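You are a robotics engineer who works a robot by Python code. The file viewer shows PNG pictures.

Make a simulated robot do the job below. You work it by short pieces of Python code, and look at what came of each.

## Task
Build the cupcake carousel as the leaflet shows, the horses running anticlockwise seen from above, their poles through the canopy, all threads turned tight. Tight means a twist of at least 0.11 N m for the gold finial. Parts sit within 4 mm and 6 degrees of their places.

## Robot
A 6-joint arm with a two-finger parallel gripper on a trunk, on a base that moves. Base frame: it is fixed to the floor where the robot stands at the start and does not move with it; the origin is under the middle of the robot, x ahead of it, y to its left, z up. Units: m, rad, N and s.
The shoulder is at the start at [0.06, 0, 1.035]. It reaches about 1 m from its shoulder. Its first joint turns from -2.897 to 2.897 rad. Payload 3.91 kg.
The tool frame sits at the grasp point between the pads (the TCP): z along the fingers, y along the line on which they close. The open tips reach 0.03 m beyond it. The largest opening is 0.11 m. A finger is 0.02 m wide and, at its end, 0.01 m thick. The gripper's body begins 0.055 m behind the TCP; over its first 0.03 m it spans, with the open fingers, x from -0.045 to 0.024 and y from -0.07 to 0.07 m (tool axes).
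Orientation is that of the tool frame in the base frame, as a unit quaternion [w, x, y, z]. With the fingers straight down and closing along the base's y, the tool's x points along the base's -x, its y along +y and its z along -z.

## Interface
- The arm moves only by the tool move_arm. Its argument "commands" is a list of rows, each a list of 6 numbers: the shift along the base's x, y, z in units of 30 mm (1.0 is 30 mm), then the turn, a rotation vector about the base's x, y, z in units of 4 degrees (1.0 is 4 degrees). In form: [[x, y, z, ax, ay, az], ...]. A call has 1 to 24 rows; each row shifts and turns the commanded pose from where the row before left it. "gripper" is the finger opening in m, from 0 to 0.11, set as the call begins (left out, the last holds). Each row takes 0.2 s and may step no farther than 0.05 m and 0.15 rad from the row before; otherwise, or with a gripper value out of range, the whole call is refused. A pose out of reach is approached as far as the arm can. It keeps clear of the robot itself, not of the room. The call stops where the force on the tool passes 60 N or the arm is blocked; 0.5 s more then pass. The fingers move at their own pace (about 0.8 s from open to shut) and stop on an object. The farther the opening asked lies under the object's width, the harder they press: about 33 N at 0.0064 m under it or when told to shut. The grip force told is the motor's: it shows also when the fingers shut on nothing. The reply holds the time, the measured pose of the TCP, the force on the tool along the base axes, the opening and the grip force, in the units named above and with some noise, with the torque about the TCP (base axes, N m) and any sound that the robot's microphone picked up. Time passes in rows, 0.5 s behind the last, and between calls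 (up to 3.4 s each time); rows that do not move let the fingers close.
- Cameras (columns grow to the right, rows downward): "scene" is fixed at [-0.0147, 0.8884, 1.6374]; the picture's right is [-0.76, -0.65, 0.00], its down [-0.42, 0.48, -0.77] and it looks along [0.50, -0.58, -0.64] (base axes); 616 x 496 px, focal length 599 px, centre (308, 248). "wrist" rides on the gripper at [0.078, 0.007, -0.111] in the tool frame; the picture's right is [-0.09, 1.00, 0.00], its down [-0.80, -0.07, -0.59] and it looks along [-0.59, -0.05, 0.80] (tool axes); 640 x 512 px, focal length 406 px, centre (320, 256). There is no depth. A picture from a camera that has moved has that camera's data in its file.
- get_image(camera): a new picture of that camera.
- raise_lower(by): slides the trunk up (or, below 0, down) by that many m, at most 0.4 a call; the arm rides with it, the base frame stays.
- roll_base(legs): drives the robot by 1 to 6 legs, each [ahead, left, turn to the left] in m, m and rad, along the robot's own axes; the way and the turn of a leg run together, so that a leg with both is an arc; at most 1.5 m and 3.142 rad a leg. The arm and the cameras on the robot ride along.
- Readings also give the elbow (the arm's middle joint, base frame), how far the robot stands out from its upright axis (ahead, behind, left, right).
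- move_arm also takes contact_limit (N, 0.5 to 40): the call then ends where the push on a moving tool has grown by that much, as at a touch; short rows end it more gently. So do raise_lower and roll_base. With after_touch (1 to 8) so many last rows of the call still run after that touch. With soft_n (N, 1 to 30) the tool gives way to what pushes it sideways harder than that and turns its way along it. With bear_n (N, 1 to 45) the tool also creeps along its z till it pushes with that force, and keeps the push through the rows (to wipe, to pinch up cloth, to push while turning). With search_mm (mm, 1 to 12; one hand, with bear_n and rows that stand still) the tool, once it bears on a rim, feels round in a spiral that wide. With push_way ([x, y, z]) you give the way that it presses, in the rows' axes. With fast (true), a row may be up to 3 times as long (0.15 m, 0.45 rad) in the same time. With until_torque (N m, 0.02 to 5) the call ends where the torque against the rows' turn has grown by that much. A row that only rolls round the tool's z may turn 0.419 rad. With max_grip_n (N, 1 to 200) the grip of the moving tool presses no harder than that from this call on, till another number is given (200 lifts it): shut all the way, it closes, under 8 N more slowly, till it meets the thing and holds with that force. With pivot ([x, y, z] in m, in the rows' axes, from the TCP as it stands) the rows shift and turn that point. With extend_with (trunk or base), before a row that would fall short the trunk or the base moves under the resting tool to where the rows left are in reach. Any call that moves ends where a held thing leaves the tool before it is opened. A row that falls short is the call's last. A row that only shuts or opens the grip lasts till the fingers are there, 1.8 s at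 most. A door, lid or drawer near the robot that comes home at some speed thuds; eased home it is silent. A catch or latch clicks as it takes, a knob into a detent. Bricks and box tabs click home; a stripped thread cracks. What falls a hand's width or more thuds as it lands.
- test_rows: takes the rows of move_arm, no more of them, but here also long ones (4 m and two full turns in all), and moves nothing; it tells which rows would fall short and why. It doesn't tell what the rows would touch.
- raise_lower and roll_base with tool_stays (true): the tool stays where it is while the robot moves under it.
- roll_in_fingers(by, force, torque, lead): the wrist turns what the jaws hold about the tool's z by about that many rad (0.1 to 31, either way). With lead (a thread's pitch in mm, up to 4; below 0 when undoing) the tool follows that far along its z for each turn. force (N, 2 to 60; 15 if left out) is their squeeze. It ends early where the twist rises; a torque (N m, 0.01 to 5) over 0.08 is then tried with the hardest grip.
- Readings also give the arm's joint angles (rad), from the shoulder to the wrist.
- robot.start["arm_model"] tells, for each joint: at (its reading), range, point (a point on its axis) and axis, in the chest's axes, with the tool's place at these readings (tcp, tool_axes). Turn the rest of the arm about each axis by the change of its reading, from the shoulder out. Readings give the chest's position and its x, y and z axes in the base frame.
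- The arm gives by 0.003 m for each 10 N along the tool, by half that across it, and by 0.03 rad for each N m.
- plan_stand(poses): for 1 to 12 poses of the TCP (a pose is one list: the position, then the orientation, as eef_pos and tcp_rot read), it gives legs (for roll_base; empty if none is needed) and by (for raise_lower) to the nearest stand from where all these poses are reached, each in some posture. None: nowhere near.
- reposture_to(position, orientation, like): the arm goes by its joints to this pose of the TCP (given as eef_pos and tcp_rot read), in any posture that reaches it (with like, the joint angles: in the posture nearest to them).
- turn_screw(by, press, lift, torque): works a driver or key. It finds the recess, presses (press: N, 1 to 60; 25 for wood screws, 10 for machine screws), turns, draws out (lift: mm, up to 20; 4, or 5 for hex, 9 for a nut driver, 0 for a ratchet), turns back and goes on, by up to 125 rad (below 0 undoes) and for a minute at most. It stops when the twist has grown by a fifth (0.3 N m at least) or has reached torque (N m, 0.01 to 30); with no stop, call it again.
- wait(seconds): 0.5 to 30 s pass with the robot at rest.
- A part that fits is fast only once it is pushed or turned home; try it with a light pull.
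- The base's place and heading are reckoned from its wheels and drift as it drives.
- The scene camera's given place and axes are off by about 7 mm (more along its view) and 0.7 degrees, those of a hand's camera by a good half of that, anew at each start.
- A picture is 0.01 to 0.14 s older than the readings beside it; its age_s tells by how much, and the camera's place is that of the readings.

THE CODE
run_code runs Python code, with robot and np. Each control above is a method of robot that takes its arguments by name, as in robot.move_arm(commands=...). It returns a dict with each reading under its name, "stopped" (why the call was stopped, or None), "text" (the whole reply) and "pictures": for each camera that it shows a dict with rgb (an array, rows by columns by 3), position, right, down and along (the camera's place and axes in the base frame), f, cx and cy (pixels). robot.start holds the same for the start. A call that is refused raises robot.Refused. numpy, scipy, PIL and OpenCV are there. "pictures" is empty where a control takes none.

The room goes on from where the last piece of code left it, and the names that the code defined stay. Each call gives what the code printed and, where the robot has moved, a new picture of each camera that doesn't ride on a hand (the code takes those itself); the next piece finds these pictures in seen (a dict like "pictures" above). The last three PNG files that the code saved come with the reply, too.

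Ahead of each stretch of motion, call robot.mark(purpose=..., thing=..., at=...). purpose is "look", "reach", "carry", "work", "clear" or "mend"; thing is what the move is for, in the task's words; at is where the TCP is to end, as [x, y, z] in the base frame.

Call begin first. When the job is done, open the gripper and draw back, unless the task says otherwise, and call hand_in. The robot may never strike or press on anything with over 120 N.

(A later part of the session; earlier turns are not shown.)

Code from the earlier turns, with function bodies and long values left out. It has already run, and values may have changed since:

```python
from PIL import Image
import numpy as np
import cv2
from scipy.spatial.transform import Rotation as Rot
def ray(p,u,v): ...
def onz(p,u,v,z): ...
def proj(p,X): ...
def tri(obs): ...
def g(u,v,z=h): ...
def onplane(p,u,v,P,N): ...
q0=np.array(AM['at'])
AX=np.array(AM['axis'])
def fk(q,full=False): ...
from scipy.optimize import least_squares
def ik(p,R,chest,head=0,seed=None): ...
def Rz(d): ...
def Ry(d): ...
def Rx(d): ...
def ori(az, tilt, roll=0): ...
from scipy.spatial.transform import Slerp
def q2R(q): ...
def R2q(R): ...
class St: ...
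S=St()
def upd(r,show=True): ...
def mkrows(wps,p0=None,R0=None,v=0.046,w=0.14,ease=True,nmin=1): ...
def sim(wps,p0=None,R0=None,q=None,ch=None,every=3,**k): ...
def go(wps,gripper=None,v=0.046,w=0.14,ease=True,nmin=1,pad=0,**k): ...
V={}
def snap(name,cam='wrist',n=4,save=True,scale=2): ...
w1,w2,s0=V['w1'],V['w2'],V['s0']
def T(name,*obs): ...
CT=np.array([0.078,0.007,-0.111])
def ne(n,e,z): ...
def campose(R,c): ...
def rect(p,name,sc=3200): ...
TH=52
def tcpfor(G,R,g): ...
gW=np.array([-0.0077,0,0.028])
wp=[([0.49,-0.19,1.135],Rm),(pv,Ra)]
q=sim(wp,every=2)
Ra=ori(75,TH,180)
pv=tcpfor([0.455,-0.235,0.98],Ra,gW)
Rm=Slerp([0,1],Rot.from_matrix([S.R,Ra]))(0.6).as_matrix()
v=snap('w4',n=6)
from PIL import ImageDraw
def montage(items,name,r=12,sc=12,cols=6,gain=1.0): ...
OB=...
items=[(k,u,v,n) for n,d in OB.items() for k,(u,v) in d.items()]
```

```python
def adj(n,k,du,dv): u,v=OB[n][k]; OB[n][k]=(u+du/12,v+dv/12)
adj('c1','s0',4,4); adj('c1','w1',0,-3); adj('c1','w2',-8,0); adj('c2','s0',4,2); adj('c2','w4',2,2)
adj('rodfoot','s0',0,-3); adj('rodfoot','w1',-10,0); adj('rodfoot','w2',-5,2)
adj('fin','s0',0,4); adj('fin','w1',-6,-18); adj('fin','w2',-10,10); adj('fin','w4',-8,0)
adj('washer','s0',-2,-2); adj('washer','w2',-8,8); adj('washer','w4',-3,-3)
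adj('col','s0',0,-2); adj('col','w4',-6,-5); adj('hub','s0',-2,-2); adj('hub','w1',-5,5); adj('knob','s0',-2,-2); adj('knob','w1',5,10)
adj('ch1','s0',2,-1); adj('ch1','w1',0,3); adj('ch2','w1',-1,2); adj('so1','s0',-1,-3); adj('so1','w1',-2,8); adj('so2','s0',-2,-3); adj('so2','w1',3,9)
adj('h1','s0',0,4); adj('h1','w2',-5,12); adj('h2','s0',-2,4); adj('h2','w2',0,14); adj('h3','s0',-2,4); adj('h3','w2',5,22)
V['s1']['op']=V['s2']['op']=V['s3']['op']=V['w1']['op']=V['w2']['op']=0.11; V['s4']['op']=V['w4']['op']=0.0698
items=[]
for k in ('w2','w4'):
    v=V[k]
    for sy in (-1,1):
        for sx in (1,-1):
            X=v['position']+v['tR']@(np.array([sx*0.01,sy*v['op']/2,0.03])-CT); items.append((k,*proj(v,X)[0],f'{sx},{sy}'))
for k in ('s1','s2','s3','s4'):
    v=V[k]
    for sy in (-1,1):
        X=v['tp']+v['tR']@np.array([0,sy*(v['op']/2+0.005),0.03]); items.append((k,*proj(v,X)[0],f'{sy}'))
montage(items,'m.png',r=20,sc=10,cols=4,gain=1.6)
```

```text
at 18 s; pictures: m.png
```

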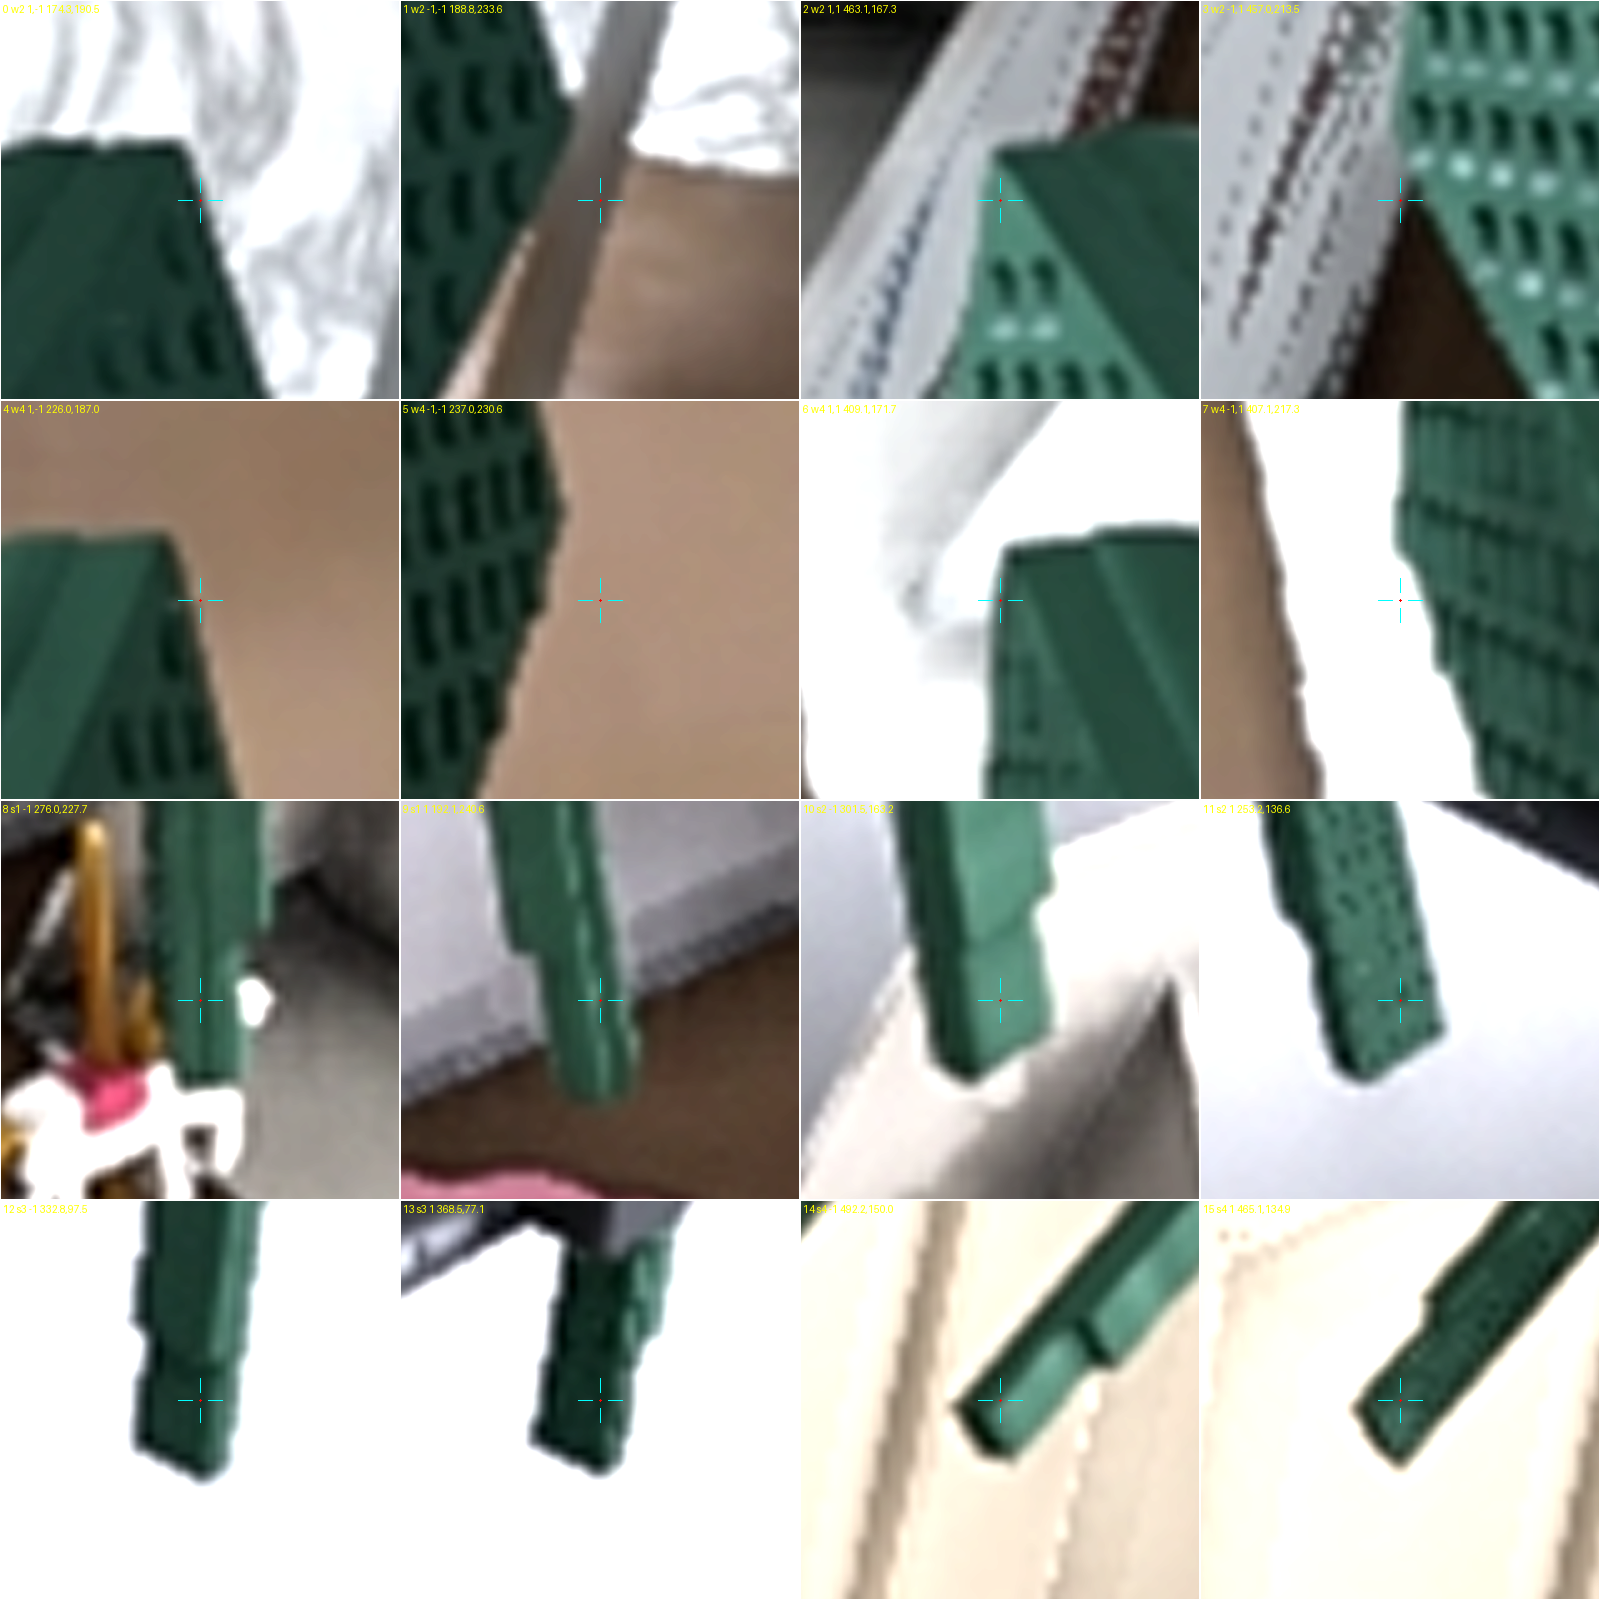

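```python
TIPW=[('w2',(0.0095,-0.055,0.03),(173.4,185.0)),('w2',(-0.0095,-0.055,0.03),(186.2,224.3)),('w2',(0.0095,0.055,0.03),(462.3,162.3)),('w2',(-0.0095,0.055,0.03),(456.4,206.3)),
('w4',(0.0095,-0.0349,0.03),(223.0,180.6)),('w4',(-0.0095,-0.0349,0.03),(233.8,221.6)),('w4',(0.0095,0.0349,0.03),(409.6,166.5)),('w4',(-0.0095,0.0349,0.03),(406.6,210.8))]
dd={('s1',1):(-0.4,5.6),('s2',-1):(-1.0,4.5),('s2',1):(-1.2,4.6),('s3',-1):(-1.9,5.6),('s3',1):(-2.3,5.0),('s4',-1):(-2.0,3.2),('s4',1):(-1.8,3.6)}
TIPS=[]
for (k,sy),d in dd.items():
    v=V[k]; Xt=np.array([0,sy*(v['op']/2+0.005),0.03]); TIPS.append(('w'+k[1],Xt,proj(v,v['tp']+v['tR']@Xt)[0]+d))
def Rcam(v):
    M=np.array([v['right'],v['down'],v['along']]).T; U,_,Vt=np.linalg.svd(M); return U@Vt
RC0=Rot.from_matrix([V[k]['tR'].T@Rcam(V[k]) for k in ('w0','w2','w3','w4')]).mean().as_matrix()
for k in ('w0','w1','w2','w3','w4'): print(k,np.degrees(Rot.from_matrix(V[k]['tR'].T@Rcam(V[k])@RC0.T).as_rotvec()))
def toolpose(v,mode):
    R=Rcam(v)@RC0.T
    return (v['position']-R@CT,R) if mode=='cam' else (v['tp'],R)
def pj(C,R,f,cx,cy,k1,X):
    x=(np.atleast_2d(X)-C)@R; a=x[:,:2]/x[:,2:]; a=a*(1+k1*(a**2).sum(1,keepdims=True)); return a*f+[cx,cy]
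CAL={}
def BA(mode='cam',dist=False,sv=0.0008,show=True,same=(('h1','h2','h3'),('so1','so2'),('ch1','ch2'),('c1','c2'))):
    names=list(OB); views=sorted({k for d in OB.values() for k in d if k[0]=='w'}|{t[0] for t in TIPS})
    X0=np.array([tri([(V[k],*uv) for k,uv in OB[n].items()])[0] for n in names])
    TP={k:toolpose(V[k],mode) for k in views}; Rs0=Rcam(V['s0']); Cs0=V['s0']['position']
    def unpack(x): return x[:6],x[6:12],x[12:16],x[16:16+6*len(views)].reshape(-1,6),x[16+6*len(views):].reshape(-1,3)
    def f(x,rep=False):
        m,s,k1,dv,X=unpack(x); res=[]
        Rm=RC0@Rot.from_rotvec(m[3:]).as_matrix(); Cm=CT+m[:3]
        Rs=Rs0@Rot.from_rotvec(s[3:]).as_matrix(); Cs=Cs0+s[:3]
        tp={k:(TP[k][0]+dv[i,:3],Rot.from_rotvec(dv[i,3:]).as_matrix()@TP[k][1]) for i,k in enumerate(views)}
        fw=405.7*(1+k1[2]); fs=598.6*(1+k1[3])
        for i,n in enumerate(names):
            rr=[]
            for k,uv in OB[n].items():
                if k[0]=='s': e=pj(Cs,Rs,fs,308,248,k1[1],X[i])[0]-uv
                else: p,R=tp[k]; e=pj(p+R@Cm,R@Rm,fw,320,256,k1[0],X[i])[0]-uv
                res+=list(e/0.45); rr.append((k,e.round(1).tolist()))
            if rep: print(f'{n:8s}',X[i],rr)
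        ee=[pj(Cm,Rm,fw,320,256,k1[0],np.array(Xt))[0]-uv for k,Xt,uv in TIPW]; res+=list(np.ravel(ee)/1.0)
        es=[pj(Cs,Rs,fs,308,248,k1[1],tp[k][0]+tp[k][1]@Xt)[0]-uv for k,Xt,uv in TIPS]; res+=list(np.ravel(es)/0.6)
        if rep:
            print('tipw',np.round(ee,1).tolist()); print('tips',np.round(es,1).tolist())
            CAL.update(Cm=Cm,Rm=Rm,Cs=Cs,Rs=Rs,k1=k1.copy(),fw=fw,fs=fs,mode=mode,X=dict(zip(names,X.copy())),tp=tp)
        for grp in same:
            for a in grp[1:]: res.append((X[names.index(a),2]-X[names.index(grp[0]),2])/0.0005)
        res+=list(m[:3]/0.003)+list(m[3:]/0.006)+list(s[:3]/0.008)+list(s[3:]/0.01)+list(k1[:2]/(0.1 if dist else 1e-5))+list(k1[2:]/(0.01 if dist else 1e-5))
        for i,k in enumerate(views):
            a=2.5 if k=='w1' else 1; res+=list(dv[i,:3]/sv/a)+list(dv[i,3:]/0.0015/a)
        return np.array(res)
    r=least_squares(f,np.r_[np.zeros(16+6*len(views)),X0.ravel()],x_scale=1e-3,loss='soft_l1',f_scale=2)
    m,s,k1,dv,X=unpack(r.x); print(mode,dist,'cost',round(r.cost,1),'mount',m[:3]*1000,np.degrees(m[3:]),'scene',s[:3]*1000,np.degrees(s[3:]),'k',k1)
    if show:
        f(r.x,True)
        for i,k in enumerate(views): print(k,(dv[i,:3]*1000).round(1),np.degrees(dv[i,3:]).round(2))
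BA('eef',False,show=False);BA('cam',False,show=False);BA('eef',True,show=False);BA('cam',True)
```

```text
w0 [-0.0607  0.0257  0.0366]
w1 [ 0.0958 -0.1808 -0.0157]
w2 [ 0.0056 -0.0648 -0.0667]
w3 [ 0.0945  0.061  -0.0928]
w4 [-0.0395 -0.0219  0.1228]
eef False cost 12.9 mount [-2.0997 -0.1245 -0.4157] [-0.252   0.2216 -0.3445] scene [ 2.108   1.8948 -1.3267] [0.5033 0.2148 0.4018] k [-0. -0.  0.  0.]
cam False cost 13.2 mount [-1.9347  0.0948 -0.3262] [-0.324   0.156  -0.3441] scene [ 3.8838  2.73   -1.4043] [0.5212 0.273  0.3349] k [-0. -0.  0.  0.]
eef True cost 12.1 mount [-1.7549 -0.0708 -0.878 ] [-0.2515  0.2078 -0.3281] scene [1.3067 2.368  0.0272] [0.4755 0.2072 0.3723] k [-0.0065 -0.0035  0.0045  0.0015]
cam True cost 11.9 mount [-1.7796  0.0928 -0.6498] [-0.2958  0.1544 -0.3244] scene [ 2.9003  2.2886 -0.0134] [0.4649 0.2197 0.3066] k [-0.0089 -0.0232  0.0036  0.0016]
c1       [0.5933 0.176  0.8121] [('s0', [-0.6, 0.3]), ('w1', [-0.2, 0.1]), ('w2', [-0.0, 0.1])]
c2       [ 0.5149 -0.2357  0.8121] [('s0', [-0.2, -0.0]), ('w4', [-0.0, 0.0])]
rodfoot  [0.4165 0.0795 0.8316] [('s0', [-0.0, -0.1]), ('w1', [0.1, -0.1]), ('w2', [-0.1, 0.2])]
fin      [ 0.4744 -0.082   0.8527] [('s0', [-0.1, -0.3]), ('w1', [-0.0, 0.1]), ('w2', [0.1, -0.2]), ('w4', [-0.1, 0.1])]
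washer   [ 0.478  -0.1749  0.8197] [('s0', [0.3, 0.2]), ('w2', [-0.2, 0.1]), ('w4', [0.2, -0.1])]
col      [ 0.3379 -0.0834  0.9206] [('s0', [0.1, 0.0]), ('w4', [0.0, -0.0])]
hub      [0.5203 0.4598 0.8416] [('s0', [0.2, -0.0]), ('w1', [0.1, 0.0])]
knob     [0.7696 0.4089 0.8644] [('s0', [-0.1, -0.1]), ('w1', [-0.1, -0.1])]
ch1      [0.6965 0.4519 0.8122] [('s0', [0.1, 0.2]), ('w1', [0.0, 0.1])]
ch2      [0.7689 0.323  0.8122] [('s0', [0.2, -0.2]), ('w1', [0.2, -0.1])]
so1      [0.484  0.3837 0.8403] [('s0', [-0.2, 0.1]), ('w1', [-0.1, 0.0])]
so2      [0.6057 0.4658 0.8402] [('s0', [-0.0, -0.1]), ('w1', [-0.0, -0.0])]
h1       [0.6689 0.22   0.9583] [('s0', [0.3, -0.3]), ('w2', [0.0, -0.1])]
h2       [0.7433 0.2368 0.9584] [('s0', [0.1, 0.4]), ('w2', [0.1, 0.0])]
h3       [0.8065 0.1949 0.9582] [('s0', [0.1, -0.2]), ('w2', [-0.0, -0.1])]
tipw [[-0.8, -0.8], [0.1, 1.5], [0.4, -0.1], [0.3, 0.4], [1.1, -0.4], [0.6, 0.8], [-1.3, -0.2], [-0.6, -0.5]]
tips [[-0.1, 0.0], [-0.1, -0.1], [-0.2, 0.3], [-0.0, -0.6], [-0.0, 0.1], [0.0, 0.2], [-0.1, 0.0]]
w1 [ 0.6  1.  -0.4] [ 0.14 -0.09  0.01]
w2 [-0.3 -0.1  0.3] [-0.01  0.03 -0.  ]
w3 [-0.1  0.1 -0.3] [-0.01  0.    0.  ]
w4 [ 0.3 -0.1  0.1] [-0.   -0.01 -0.  ]
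at 18 s; pictures: none, as the robot has not moved
```

```python
BA('cam',False,show=True)
def cal(k):
    v=V[k]
    if k[0]=='s': C,R=CAL['Cs'],CAL['Rs']; return dict(position=C,right=R[:,0],down=R[:,1],along=R[:,2],f=598.6,cx=308,cy=248,rgb=v['rgb'])
    p,Rt=toolpose(v,'cam'); R=Rt@CAL['Rm']
    return dict(position=p+Rt@CAL['Cm'],right=R[:,0],down=R[:,1],along=R[:,2],f=405.7,cx=320,cy=256,rgb=v['rgb'],p=p,R=Rt)
def sync(k):
    S.p,S.R=toolpose(V[k],'cam')
sync('w4')
Gw=CAL['X']['washer']+[0,0,-0.004]
go([(tcpfor(Gw+[0,0,0.03],Ra,gW),Ra)],gripper=0.062,pad=3)
v=snap('w5',n=6); sync('w5'); print(S.p, proj(cal('w5'),CAL['X']['washer']))
```

```text
cam False cost 13.2 mount [-1.9347  0.0948 -0.3262] [-0.324   0.156  -0.3441] scene [ 3.8838  2.73   -1.4043] [0.5212 0.273  0.3349] k [-0. -0.  0.  0.]
c1       [0.5931 0.1759 0.8123] [('s0', [-0.6, 0.4]), ('w1', [0.1, 0.1]), ('w2', [-0.2, 0.3])]
c2       [ 0.515  -0.2359  0.8123] [('s0', [-0.2, -0.0]), ('w4', [-0.1, 0.1])]
rodfoot  [0.4165 0.0797 0.832 ] [('s0', [-0.1, -0.1]), ('w1', [0.1, -0.2]), ('w2', [-0.0, 0.2])]
fin      [ 0.4744 -0.0821  0.8529] [('s0', [-0.2, -0.3]), ('w1', [-0.2, 0.1]), ('w2', [0.2, -0.3]), ('w4', [-0.1, 0.1])]
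washer   [ 0.478  -0.1751  0.8202] [('s0', [0.3, 0.2]), ('w2', [-0.2, 0.0]), ('w4', [0.2, -0.1])]
col      [ 0.3382 -0.0838  0.9203] [('s0', [0.2, 0.0]), ('w4', [0.1, -0.0])]
hub      [0.5199 0.4601 0.8427] [('s0', [0.2, -0.0]), ('w1', [0.1, 0.0])]
knob     [0.7677 0.4098 0.8668] [('s0', [-0.1, -0.1]), ('w1', [-0.1, -0.1])]
ch1      [0.6951 0.4524 0.8144] [('s0', [0.1, 0.2]), ('w1', [0.0, 0.1])]
ch2      [0.7673 0.324  0.8144] [('s0', [0.2, -0.2]), ('w1', [0.1, -0.1])]
so1      [0.4836 0.3842 0.8416] [('s0', [-0.1, 0.0]), ('w1', [-0.1, 0.0])]
so2      [0.605  0.4662 0.8416] [('s0', [-0.0, -0.0]), ('w1', [-0.0, -0.0])]
h1       [0.6688 0.2203 0.959 ] [('s0', [0.2, -0.4]), ('w2', [-0.0, -0.1])]
h2       [0.7427 0.2368 0.9591] [('s0', [0.3, 0.4]), ('w2', [0.1, 0.0])]
h3       [0.8054 0.1949 0.959 ] [('s0', [0.3, -0.1]), ('w2', [0.0, -0.1])]
tipw [[-0.9, -0.9], [0.1, 1.4], [0.5, -0.1], [0.2, 0.4], [1.1, -0.4], [0.6, 0.8], [-1.4, -0.2], [-0.7, -0.5]]
tips [[-0.2, 0.1], [-0.1, -0.0], [-0.2, 0.3], [-0.1, -0.5], [-0.1, 0.1], [0.2, 0.2], [-0.1, 0.0]]
w1 [ 0.4  1.5 -0.1] [ 0.11 -0.06 -0.04]
w2 [-0.3 -0.2  0.3] [-0.    0.03  0.01]
w3 [-0.2  0.  -0.3] [-0.01  0.    0.  ]
w4 [ 0.4 -0.1  0. ] [-0.01 -0.01 -0.01]
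t 19.4 p [ 0.4714 -0.1931  0.8681] z [ 0.2056  0.7624 -0.6136] x [0.1523 0.5944 0.7896] F [-0.5, 0.6, 0.0] T [-0.02, 0.0, -0.03] open 0.0619 0.1 q [0.906, 1.194, 0.0, 1.093, 0.686, 1.52, 0.644] stop None
   err mm [-2.1 -1.2 -1.4] deg [ 0.06 -0.37  0.18]
[ 0.4722 -0.1941  0.869 ] [[323.6918 229.8793]]
at 19 s; pictures: scene, w5.png
```

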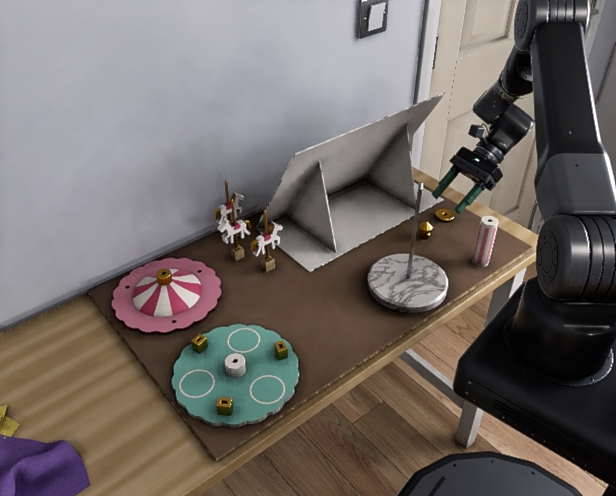

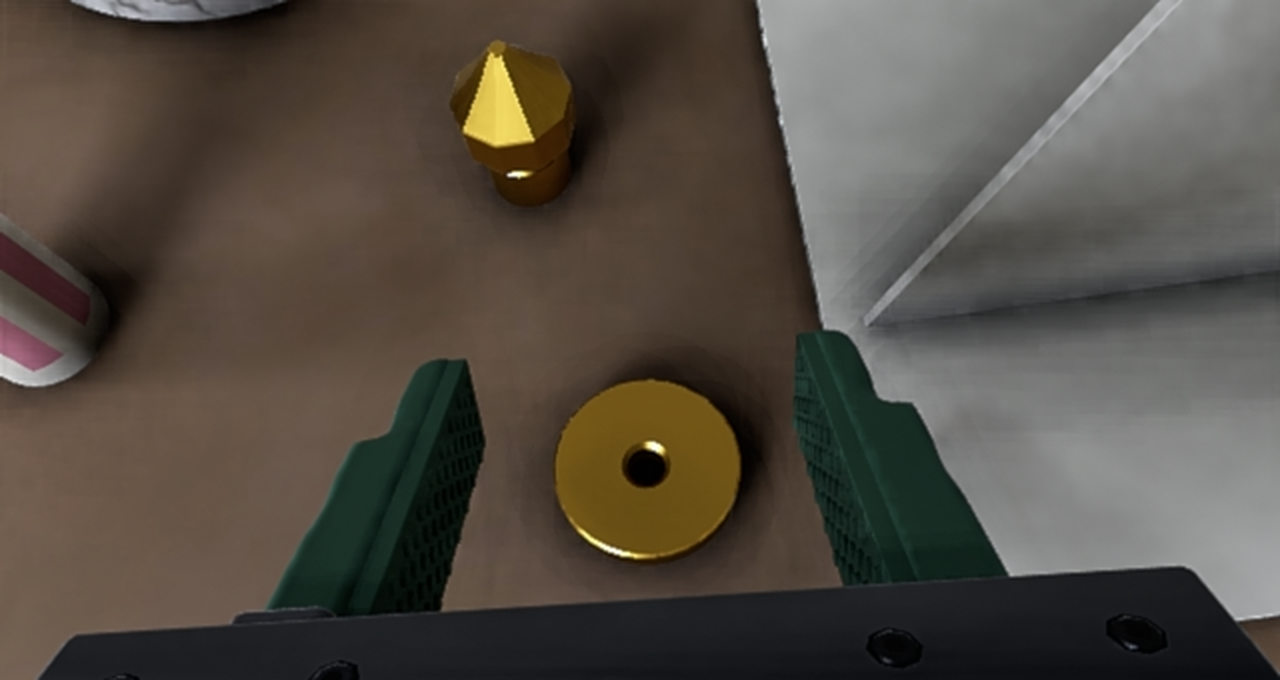

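```python
OB['washer']['w5']=(323.3,232.5); OB['fin']['w5']=(248.7,23.3)
BA('cam',False,show=False)
BA('cam',False,show=True) if False else None
c5=cal('w5')
X,res=tri([(cal(k),*uv) for k,uv in OB['washer'].items()]); print(X,res)
Xw=onz(c5,323.3,232.5,0.8195); print(Xw, np.linalg.norm(onz(c5,555/2,468/2,0.8195)-onz(c5,741/2,462/2,0.8195)))
Gw=Xw+[0,0,-0.004]
tgt=tcpfor(Gw,Ra,gW); print('target',tgt,'corner z',(tgt+Ra@[-0.0095,0,0.03])[2], 'delta',tgt-S.p)
robot.mark(purpose='reach',thing='gold washer',at=tgt.tolist())
rows,_,_=mkrows([(tgt+[0,0,0.004],Ra)],v=0.01)
rows+=[[0,0,-0.002/0.03,0,0,0]]*5+[[0,0,0.001/0.03,0,0,0]]
r=upd(robot.move_arm(commands=rows,contact_limit=3,after_touch=1)); print(r['text'])
snap('w6',n=4); sync('w6'); print(S.p,'corner',S.p+S.R@[-0.0095,0,0.03], proj(cal('w6'),Xw))
```

```text
cam False cost 13.7 mount [-1.8574  0.1354 -0.2748] [-0.3561  0.1456 -0.3457] scene [ 3.9472  3.2681 -1.1166] [0.515  0.299  0.3251] k [-0. -0.  0.  0.]
[ 0.4781 -0.1754  0.8197] [array([0.2702, 0.2607]), array([-0.2588,  0.2057]), array([0.9142, 0.3536]), array([ 0.8131, -1.8516])]
[ 0.4775 -0.1761  0.8195] 0.043040915979050264
target [ 0.473  -0.1928  0.8388] corner z 0.8128502576928566 delta [ 0.0008  0.0013 -0.0302]
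t 22.3 p [ 0.4728 -0.1916  0.8349] z [ 0.2033  0.7604 -0.6169] x [0.1614 0.5954 0.7871] F [-0.7, -0.2, -0.6] T [-0.02, 0.01, 0.03] open 0.0619 0.0 q [0.901, 1.255, 0.0, 1.072, 0.689, 1.485, 0.628] stop None
time_s: 22.3
eef_pos: [0.4728, -0.1916, 0.8349]
tcp_rot: [-0.267, 0.714, 0.547, 0.347]
contact_force: [-0.7, -0.2, -0.6]
torque: [-0.02, 0.01, 0.03]
opening: 0.0619
grasp_force: 0.0
joint angles: [0.901, 1.255, 0.0, 1.072, 0.689, 1.485, 0.628]
elbow: [0.344, -0.1601, 1.2758]
joints allow a turn about the tool's z of: [2.269, -3.491]
a touch in row 9; it went on from row 10
trunk travel left (down, up): [-0.511, 0.029]
robot x, y, heading: [0.0399, 0.1429, 0.001]
stands out: [0.498, 0.28, 0.28, 0.555]
chest position: [0.0412, 0.1471, 1.0952]
chest axes: [[1.0, 0.0036, -0.001], [-0.0036, 1.0, 0.0019], [0.001, -0.0019, 1.0]]
[ 0.4749 -0.1923  0.8363] corner [ 0.4794 -0.1752  0.8104] [[313.7348 211.6247]]
at 22 s; pictures: scene, w6.png
```

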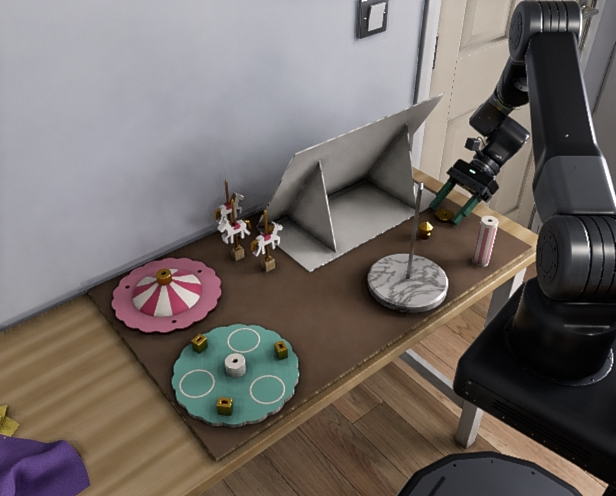

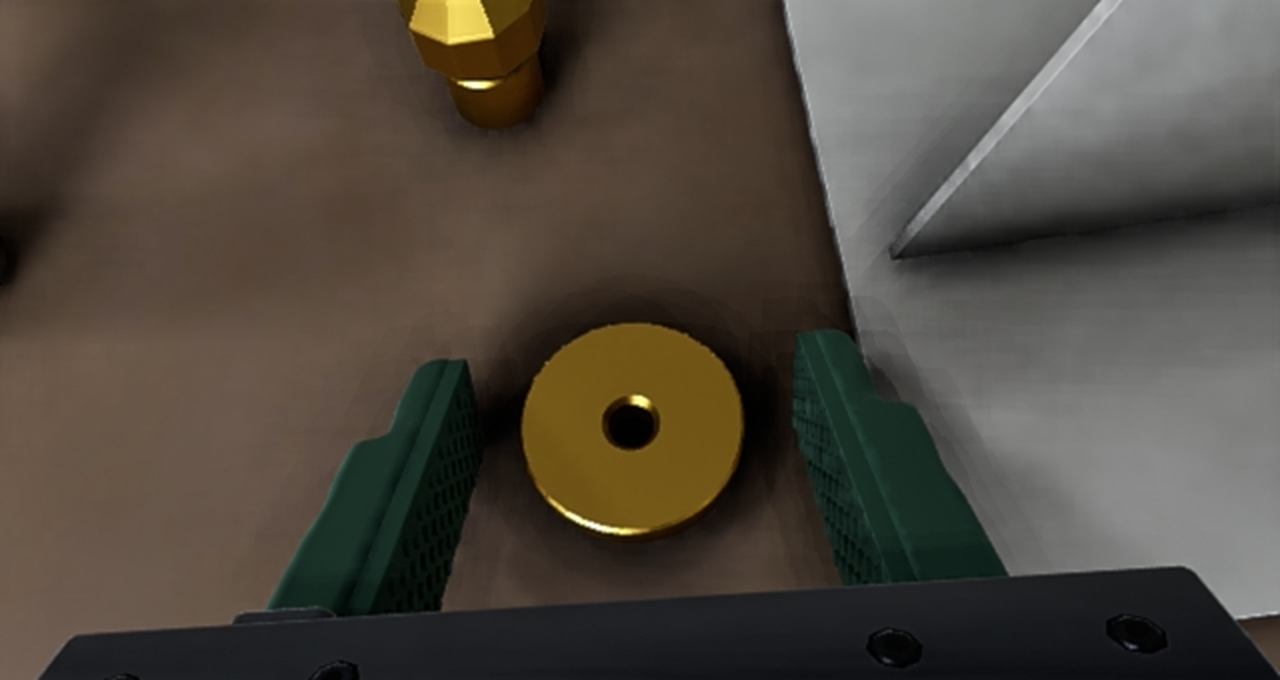

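```python
r=upd(robot.move_arm(commands=[[0]*6]*4,gripper=0.0))
snap('w7',n=4); sync('w7')
snap('s7','scene',n=6,save=False)
v=V['s7']; cs=cal('s7')
q=np.array(S.r['joint angles']); ch=np.array(S.r['chest position']); pts=fk(q,True)[2]+ch
a6=pts[5]-pts[4]; 
def axes(q):
    R=np.eye(3); out=[]
    for i in range(7):
        a=AX[i]/max(np.linalg.norm(AX[i]),1e-9); out.append(R@a)
        if i!=2: R=R@Rot.from_rotvec(a*(q[i]-q0[i])).as_matrix()
    return np.array(out)
ax=axes(q); print(pts,ax)
im=Image.fromarray(v['rgb'][40:280,400:580]).resize((1080,1440),Image.LANCZOS); d=ImageDraw.Draw(im)
for t in np.arange(-0.12,0.121,0.02):
    u,w=(proj(cs,pts[5]+t*ax[5])[0]-[400,40])*6; d.ellipse([u-4,w-4,u+4,w+4],fill=(255,0,0) if abs(t)<1e-6 else (0,255,0)); d.text((u,w+6),f'{t:.2f}',fill=(255,255,0))
im.save('s7.png')
s=robot.start; print(pts[5],ax[5])
```

```text
t 23.7 p [ 0.4728 -0.1923  0.8363] z [ 0.2049  0.7582 -0.619 ] x [0.1592 0.5982 0.7854] F [0.9, 0.0, -0.2] T [-0.01, 0.03, 0.04] open 0.043 33.1 q [0.901, 1.251, 0.0, 1.075, 0.689, 1.482, 0.627] stop None
[[ 0.1017  0.1459  0.9153]
 [ 0.1017  0.1456  1.0953]
 [ 0.1778  0.0496  1.1356]
 [ 0.3455 -0.1622  1.2774]
 [ 0.3763 -0.201   1.162 ]
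 [ 0.4298 -0.3495  0.9638]
 [ 0.4445 -0.2965  0.9205]] [[-0.0006  0.0013 -1.    ]
 [ 0.7839  0.6209  0.0003]
 [ 0.      0.      0.    ]
 [ 0.7839  0.6209  0.0003]
 [ 0.4517 -0.5699 -0.6864]
 [ 0.8759  0.137   0.4626]
 [ 0.2089  0.7565 -0.6198]]
[ 0.4298 -0.3495  0.9638] [0.8759 0.137  0.4626]
at 24 s; pictures: scene, w7.png, s7.png
```

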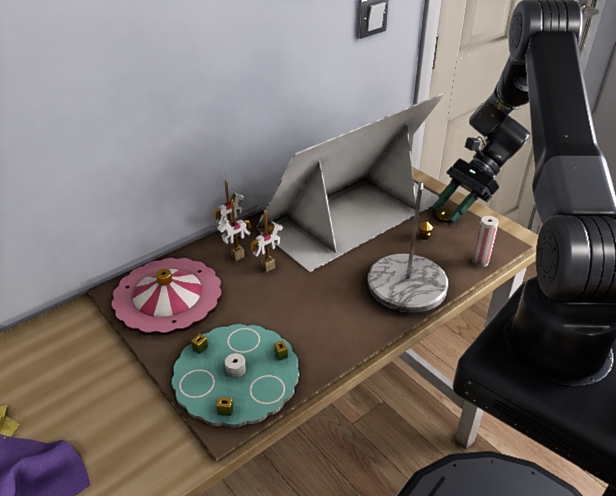

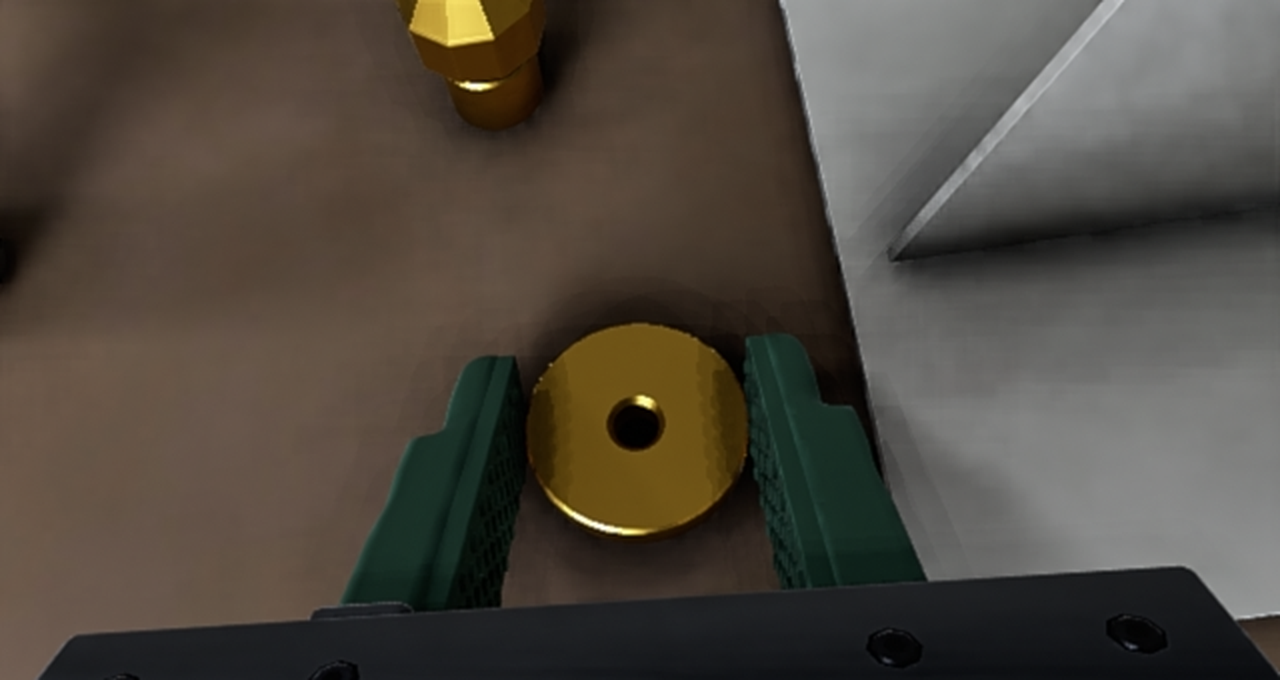

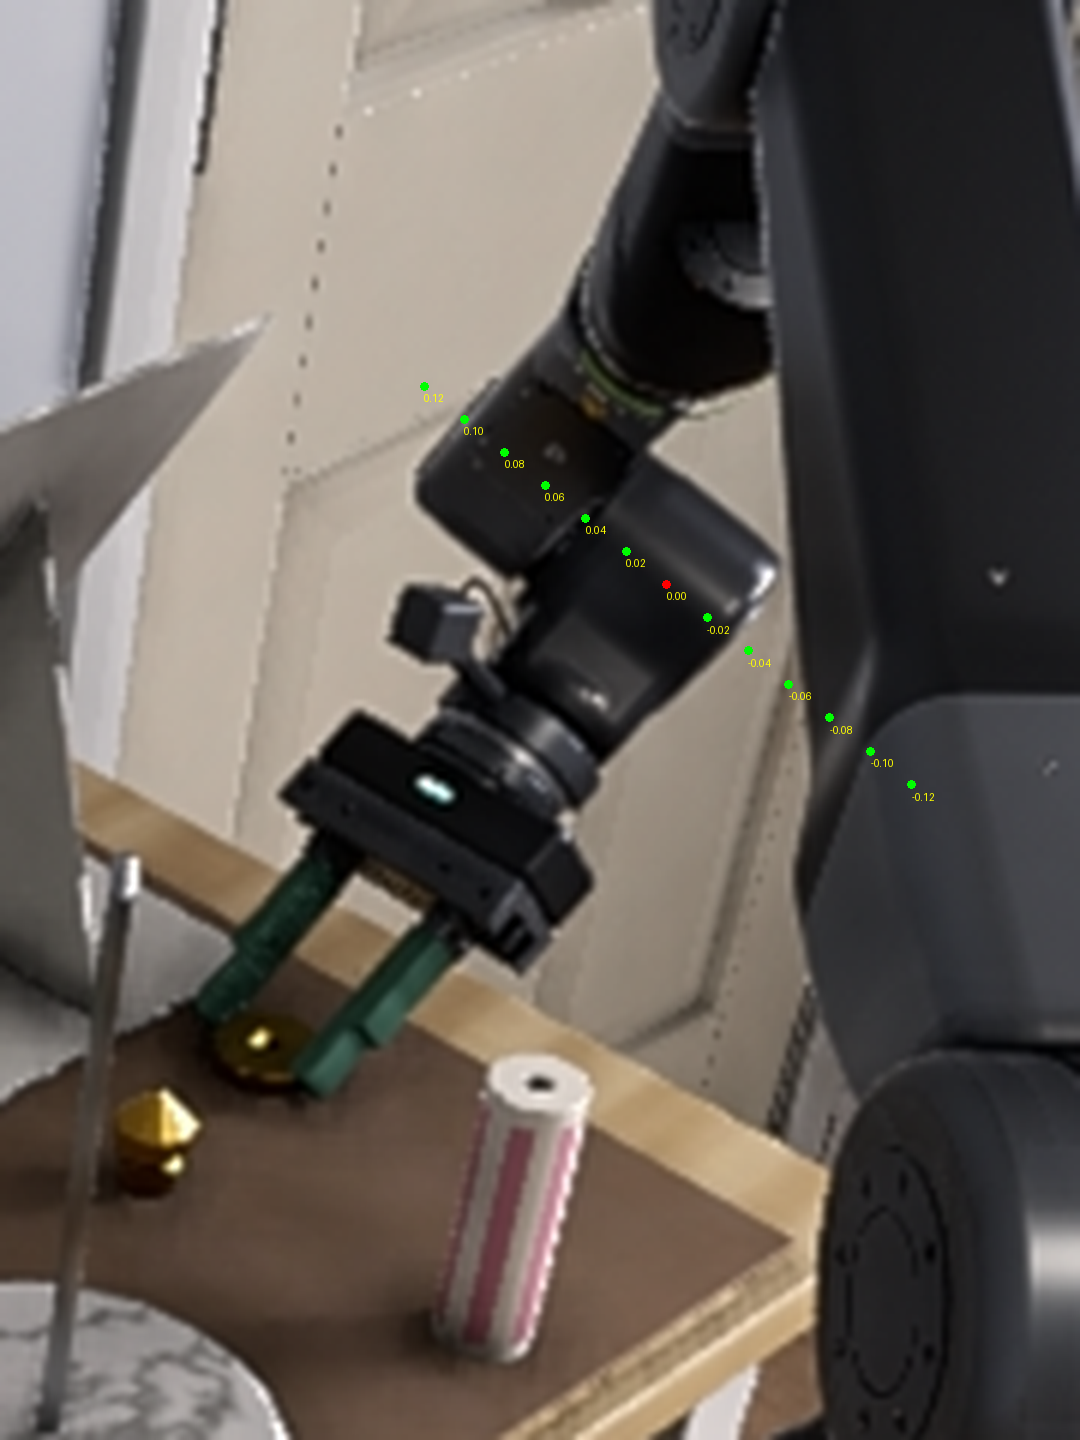

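```python
c7=cal('w7'); Xh=onz(c7,318,211.4,0.8195); hW=c7['R'].T@(Xh-c7['p']); upW=c7['R'].T@np.array([0,0,1.]); print('hole top in tool',hW,upW)
cs=cal('s0'); foot=CAL['X']['rodfoot']
tip=onplane(cs,421.2,183.0,foot,np.array([0.46,-0.88,0])); print('tip',tip)
Rb=Rz(105-75)@c7['R']
hd=np.array([np.cos(np.radians(105)),np.sin(np.radians(105)),0])
rodtip=np.array([foot[0],foot[1],tip[2]])
pv=tcpfor(rodtip+[0,0,0.032]-0.04*hd,Rb,hW)
Rm=Rz(12)@c7['R']
wp=[(S.p+[-0.002,0,0.08],S.R),(tcpfor([0.455,-0.10,1.04],Rm,hW),Rm),(pv,Rb)]
sim(wp,every=2)
robot.mark(purpose='carry',thing='gold washer',at=tcpfor([foot[0],foot[1],0.842],Rb,hW).tolist())
go(wp,pad=4)
snap('w8',n=6); sync('w8'); print(proj(cal('w8'),[rodtip,foot]))
snap('s8','scene',n=6,save=False); montage([('s0',421.2,183.0),('s8',421.2,183.0)],'m.png',r=30,sc=10,cols=2)
```

```text
hole top in tool [-0.0036 -0.      0.0241] [ 0.7857 -0.0007 -0.6186]
tip [0.4163 0.0796 1.057 ]
0 [ 0.475 -0.191  0.837] [0.89 1.25 1.08 0.69 1.48 0.63] 0.0 elb [ 0.35 -0.16  1.28] fa [ 0.38 -0.2   1.16] wr [ 0.43 -0.35  0.96]
2 [ 0.474 -0.191  0.888] [0.89 1.15 1.11 0.69 1.53 0.67] 0.0 elb [ 0.33 -0.15  1.32] fa [ 0.37 -0.19  1.2 ] wr [ 0.43 -0.35  1.01]
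4 [ 0.469 -0.179  0.971] [0.87 1.   1.15 0.66 1.65 0.71] 0.0 elb [ 0.32 -0.11  1.37] fa [ 0.36 -0.16  1.27] wr [ 0.44 -0.34  1.1 ]
6 [ 0.458 -0.134  1.042] [0.82 0.83 1.25 0.63 1.73 0.72] 0.0 elb [ 0.3  -0.06  1.42] fa [ 0.35 -0.12  1.32] wr [ 0.44 -0.29  1.17]
8 [ 0.445 -0.065  1.087] [0.7  0.69 1.37 0.6  1.77 0.69] 0.0 elb [ 0.28 -0.01  1.46] fa [ 0.34 -0.06  1.36] wr [ 0.46 -0.23  1.21]
10 [0.434 0.008 1.105] [0.56 0.58 1.49 0.6  1.76 0.68] 0.0 elb [0.27 0.04 1.48] fa [0.33 0.   1.38] wr [ 0.47 -0.15  1.23]
11 [0.431 0.025 1.107] [0.52 0.56 1.52 0.6  1.75 0.68] 0.0 elb [0.26 0.05 1.49] fa [0.33 0.01 1.39] wr [ 0.47 -0.13  1.23]
t 26.8 p [0.4282 0.0258 1.1061] z [-0.1994  0.7593 -0.6194] x [-0.1542  0.5999  0.785 ] F [-0.6, 0.5, -1.1] T [-0.01, -0.01, 0.03] open 0.043 32.5 q [0.532, 0.562, 0.0, 1.522, 0.599, 1.749, 0.677] stop None
   err mm [-2.9  0.9 -0.7] deg [-0.08  0.09 -0.41]
[[319.1289 159.8024]
 [334.0953 266.3935]]
at 27 s; pictures: scene, w8.png, m.png
```

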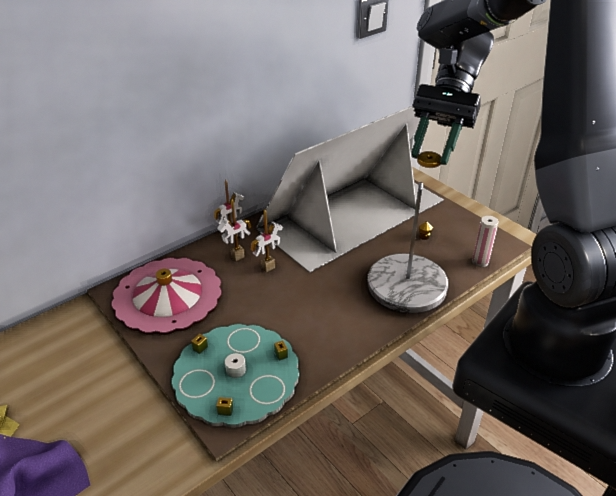

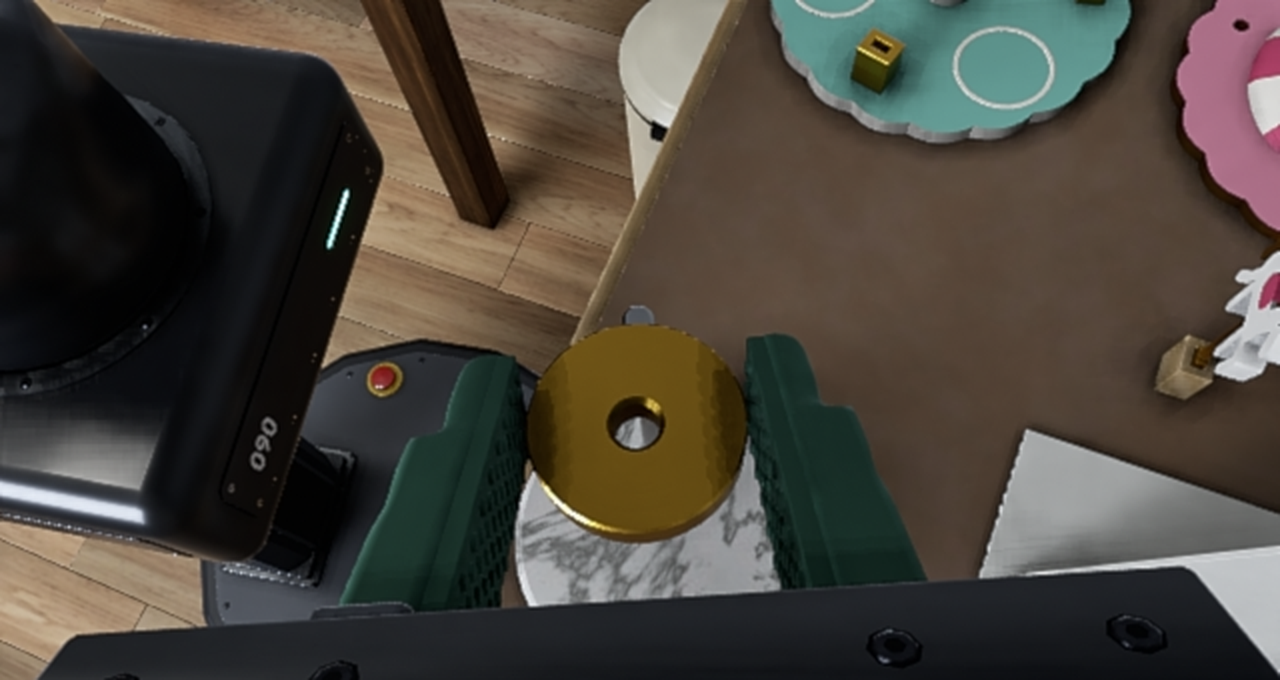

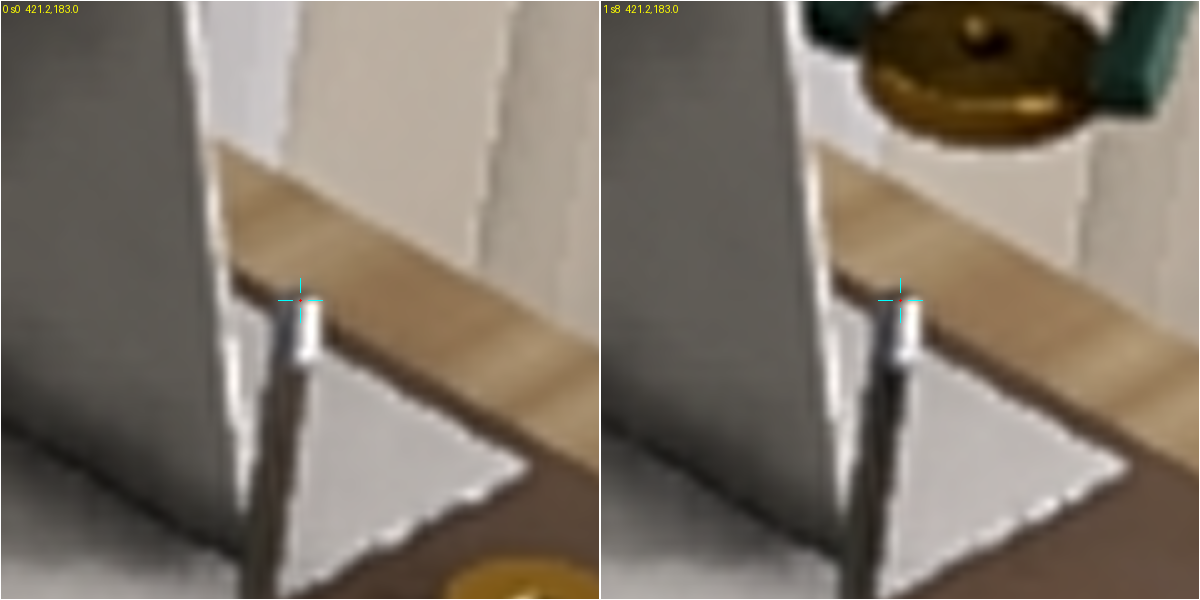

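```python
montage([('w8',319.2,160.0),('w8',318,211.4),('w7',318,211.4)],'m.png',r=20,sc=12,cols=3)
tgt=tcpfor(rodtip+[0,0,0.016],Rb,hW)
go([(tgt,Rb)],v=0.015,pad=4)
snap('w9',n=6); sync('w9'); print('hole - tip mm',(S.p+S.R@hW-rodtip)*1000,'axis',S.R@upW, proj(cal('w9'),rodtip))
```

```text
t 28.5 p [0.4208 0.062  1.0907] z [-0.2015  0.761  -0.6167] x [-0.1639  0.5946  0.7872] F [-0.6, 0.6, -1.0] T [-0.01, 0.02, 0.0] open 0.043 32.8 q [0.473, 0.543, 0.0, 1.611, 0.632, 1.669, 0.67] stop None
   err mm [ 0.  -1.6 -0.1] deg [ 0.22 -0.27  0.05]
hole - tip mm [ 0.3356 -2.402  16.7275] axis [-0.0025 -0.0035  1.    ] [[320.9858 220.3612]]
at 29 s; pictures: scene, m.png, w9.png
```

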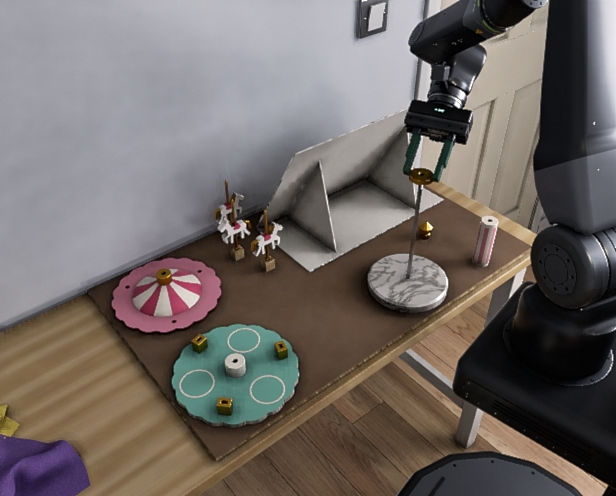

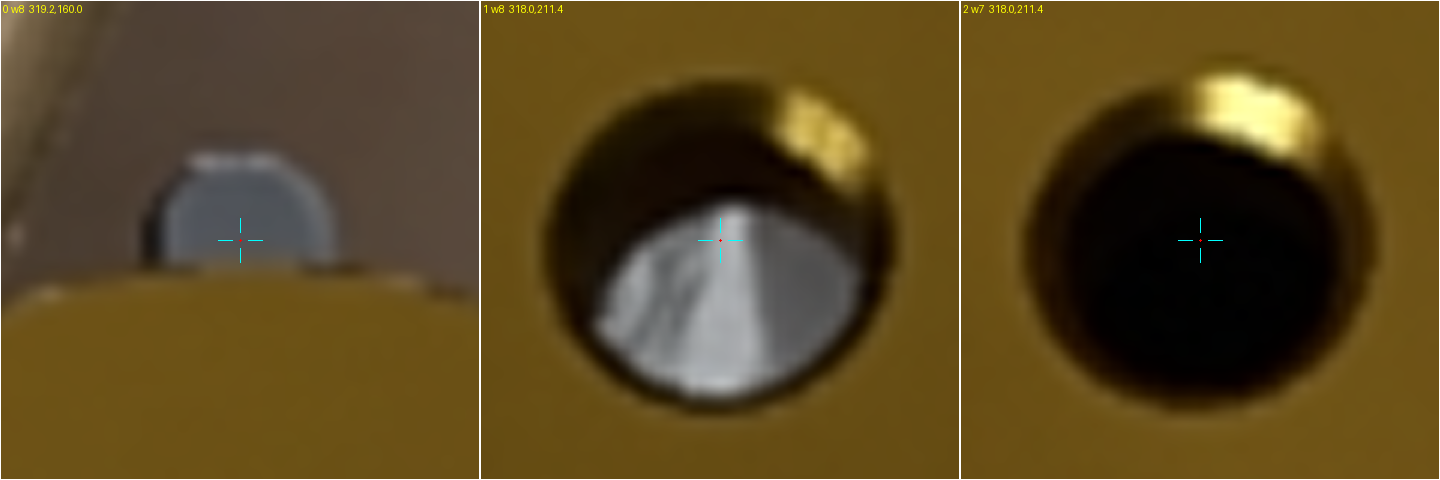

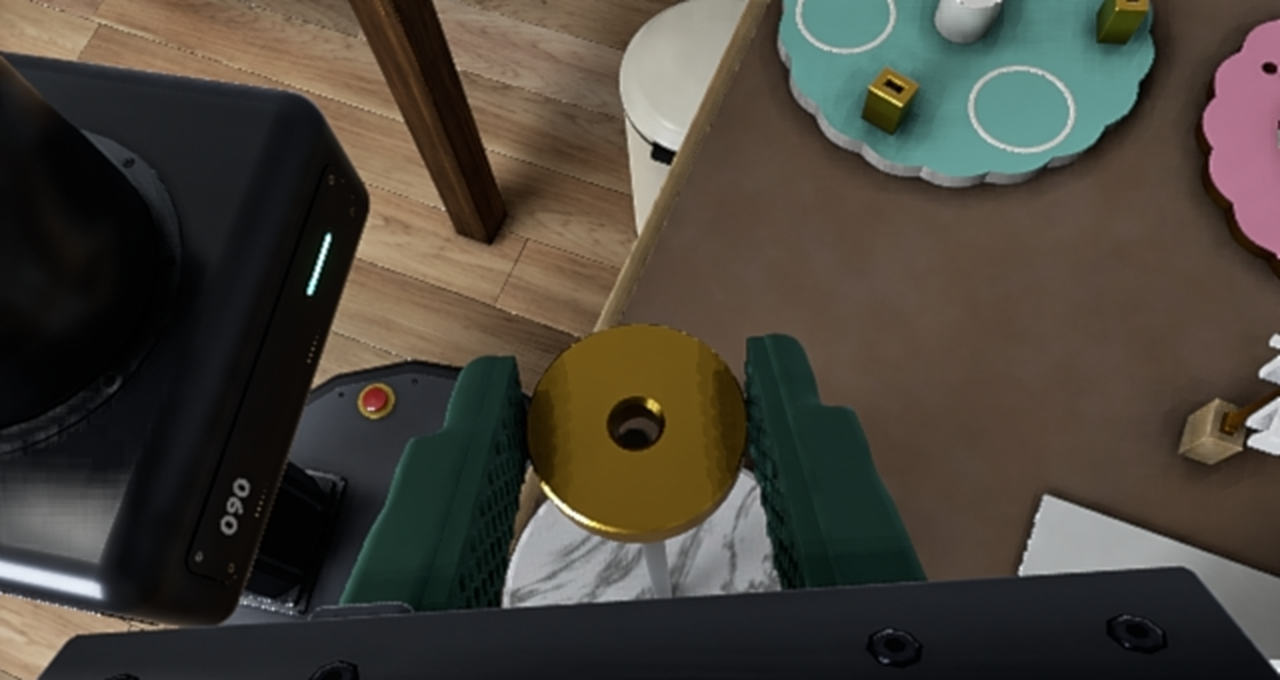

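```python
snap('s9','scene',n=6,save=False)
c9=cal('w9'); uv=proj(c9,rodtip)[0]
montage([('w9',*uv),('s9',*proj(cs,S.p+S.R@hW)[0]),('s8',*proj(cs,cal('w8')['p']+cal('w8')['R']@hW)[0])],'m.png',r=25,sc=12,cols=3,gain=1.5)
print(onz(cal('w8'),319.2,160.2,1.057))
```

```text
[0.4165 0.0795 1.057 ]
at 29 s; pictures: m.png
```

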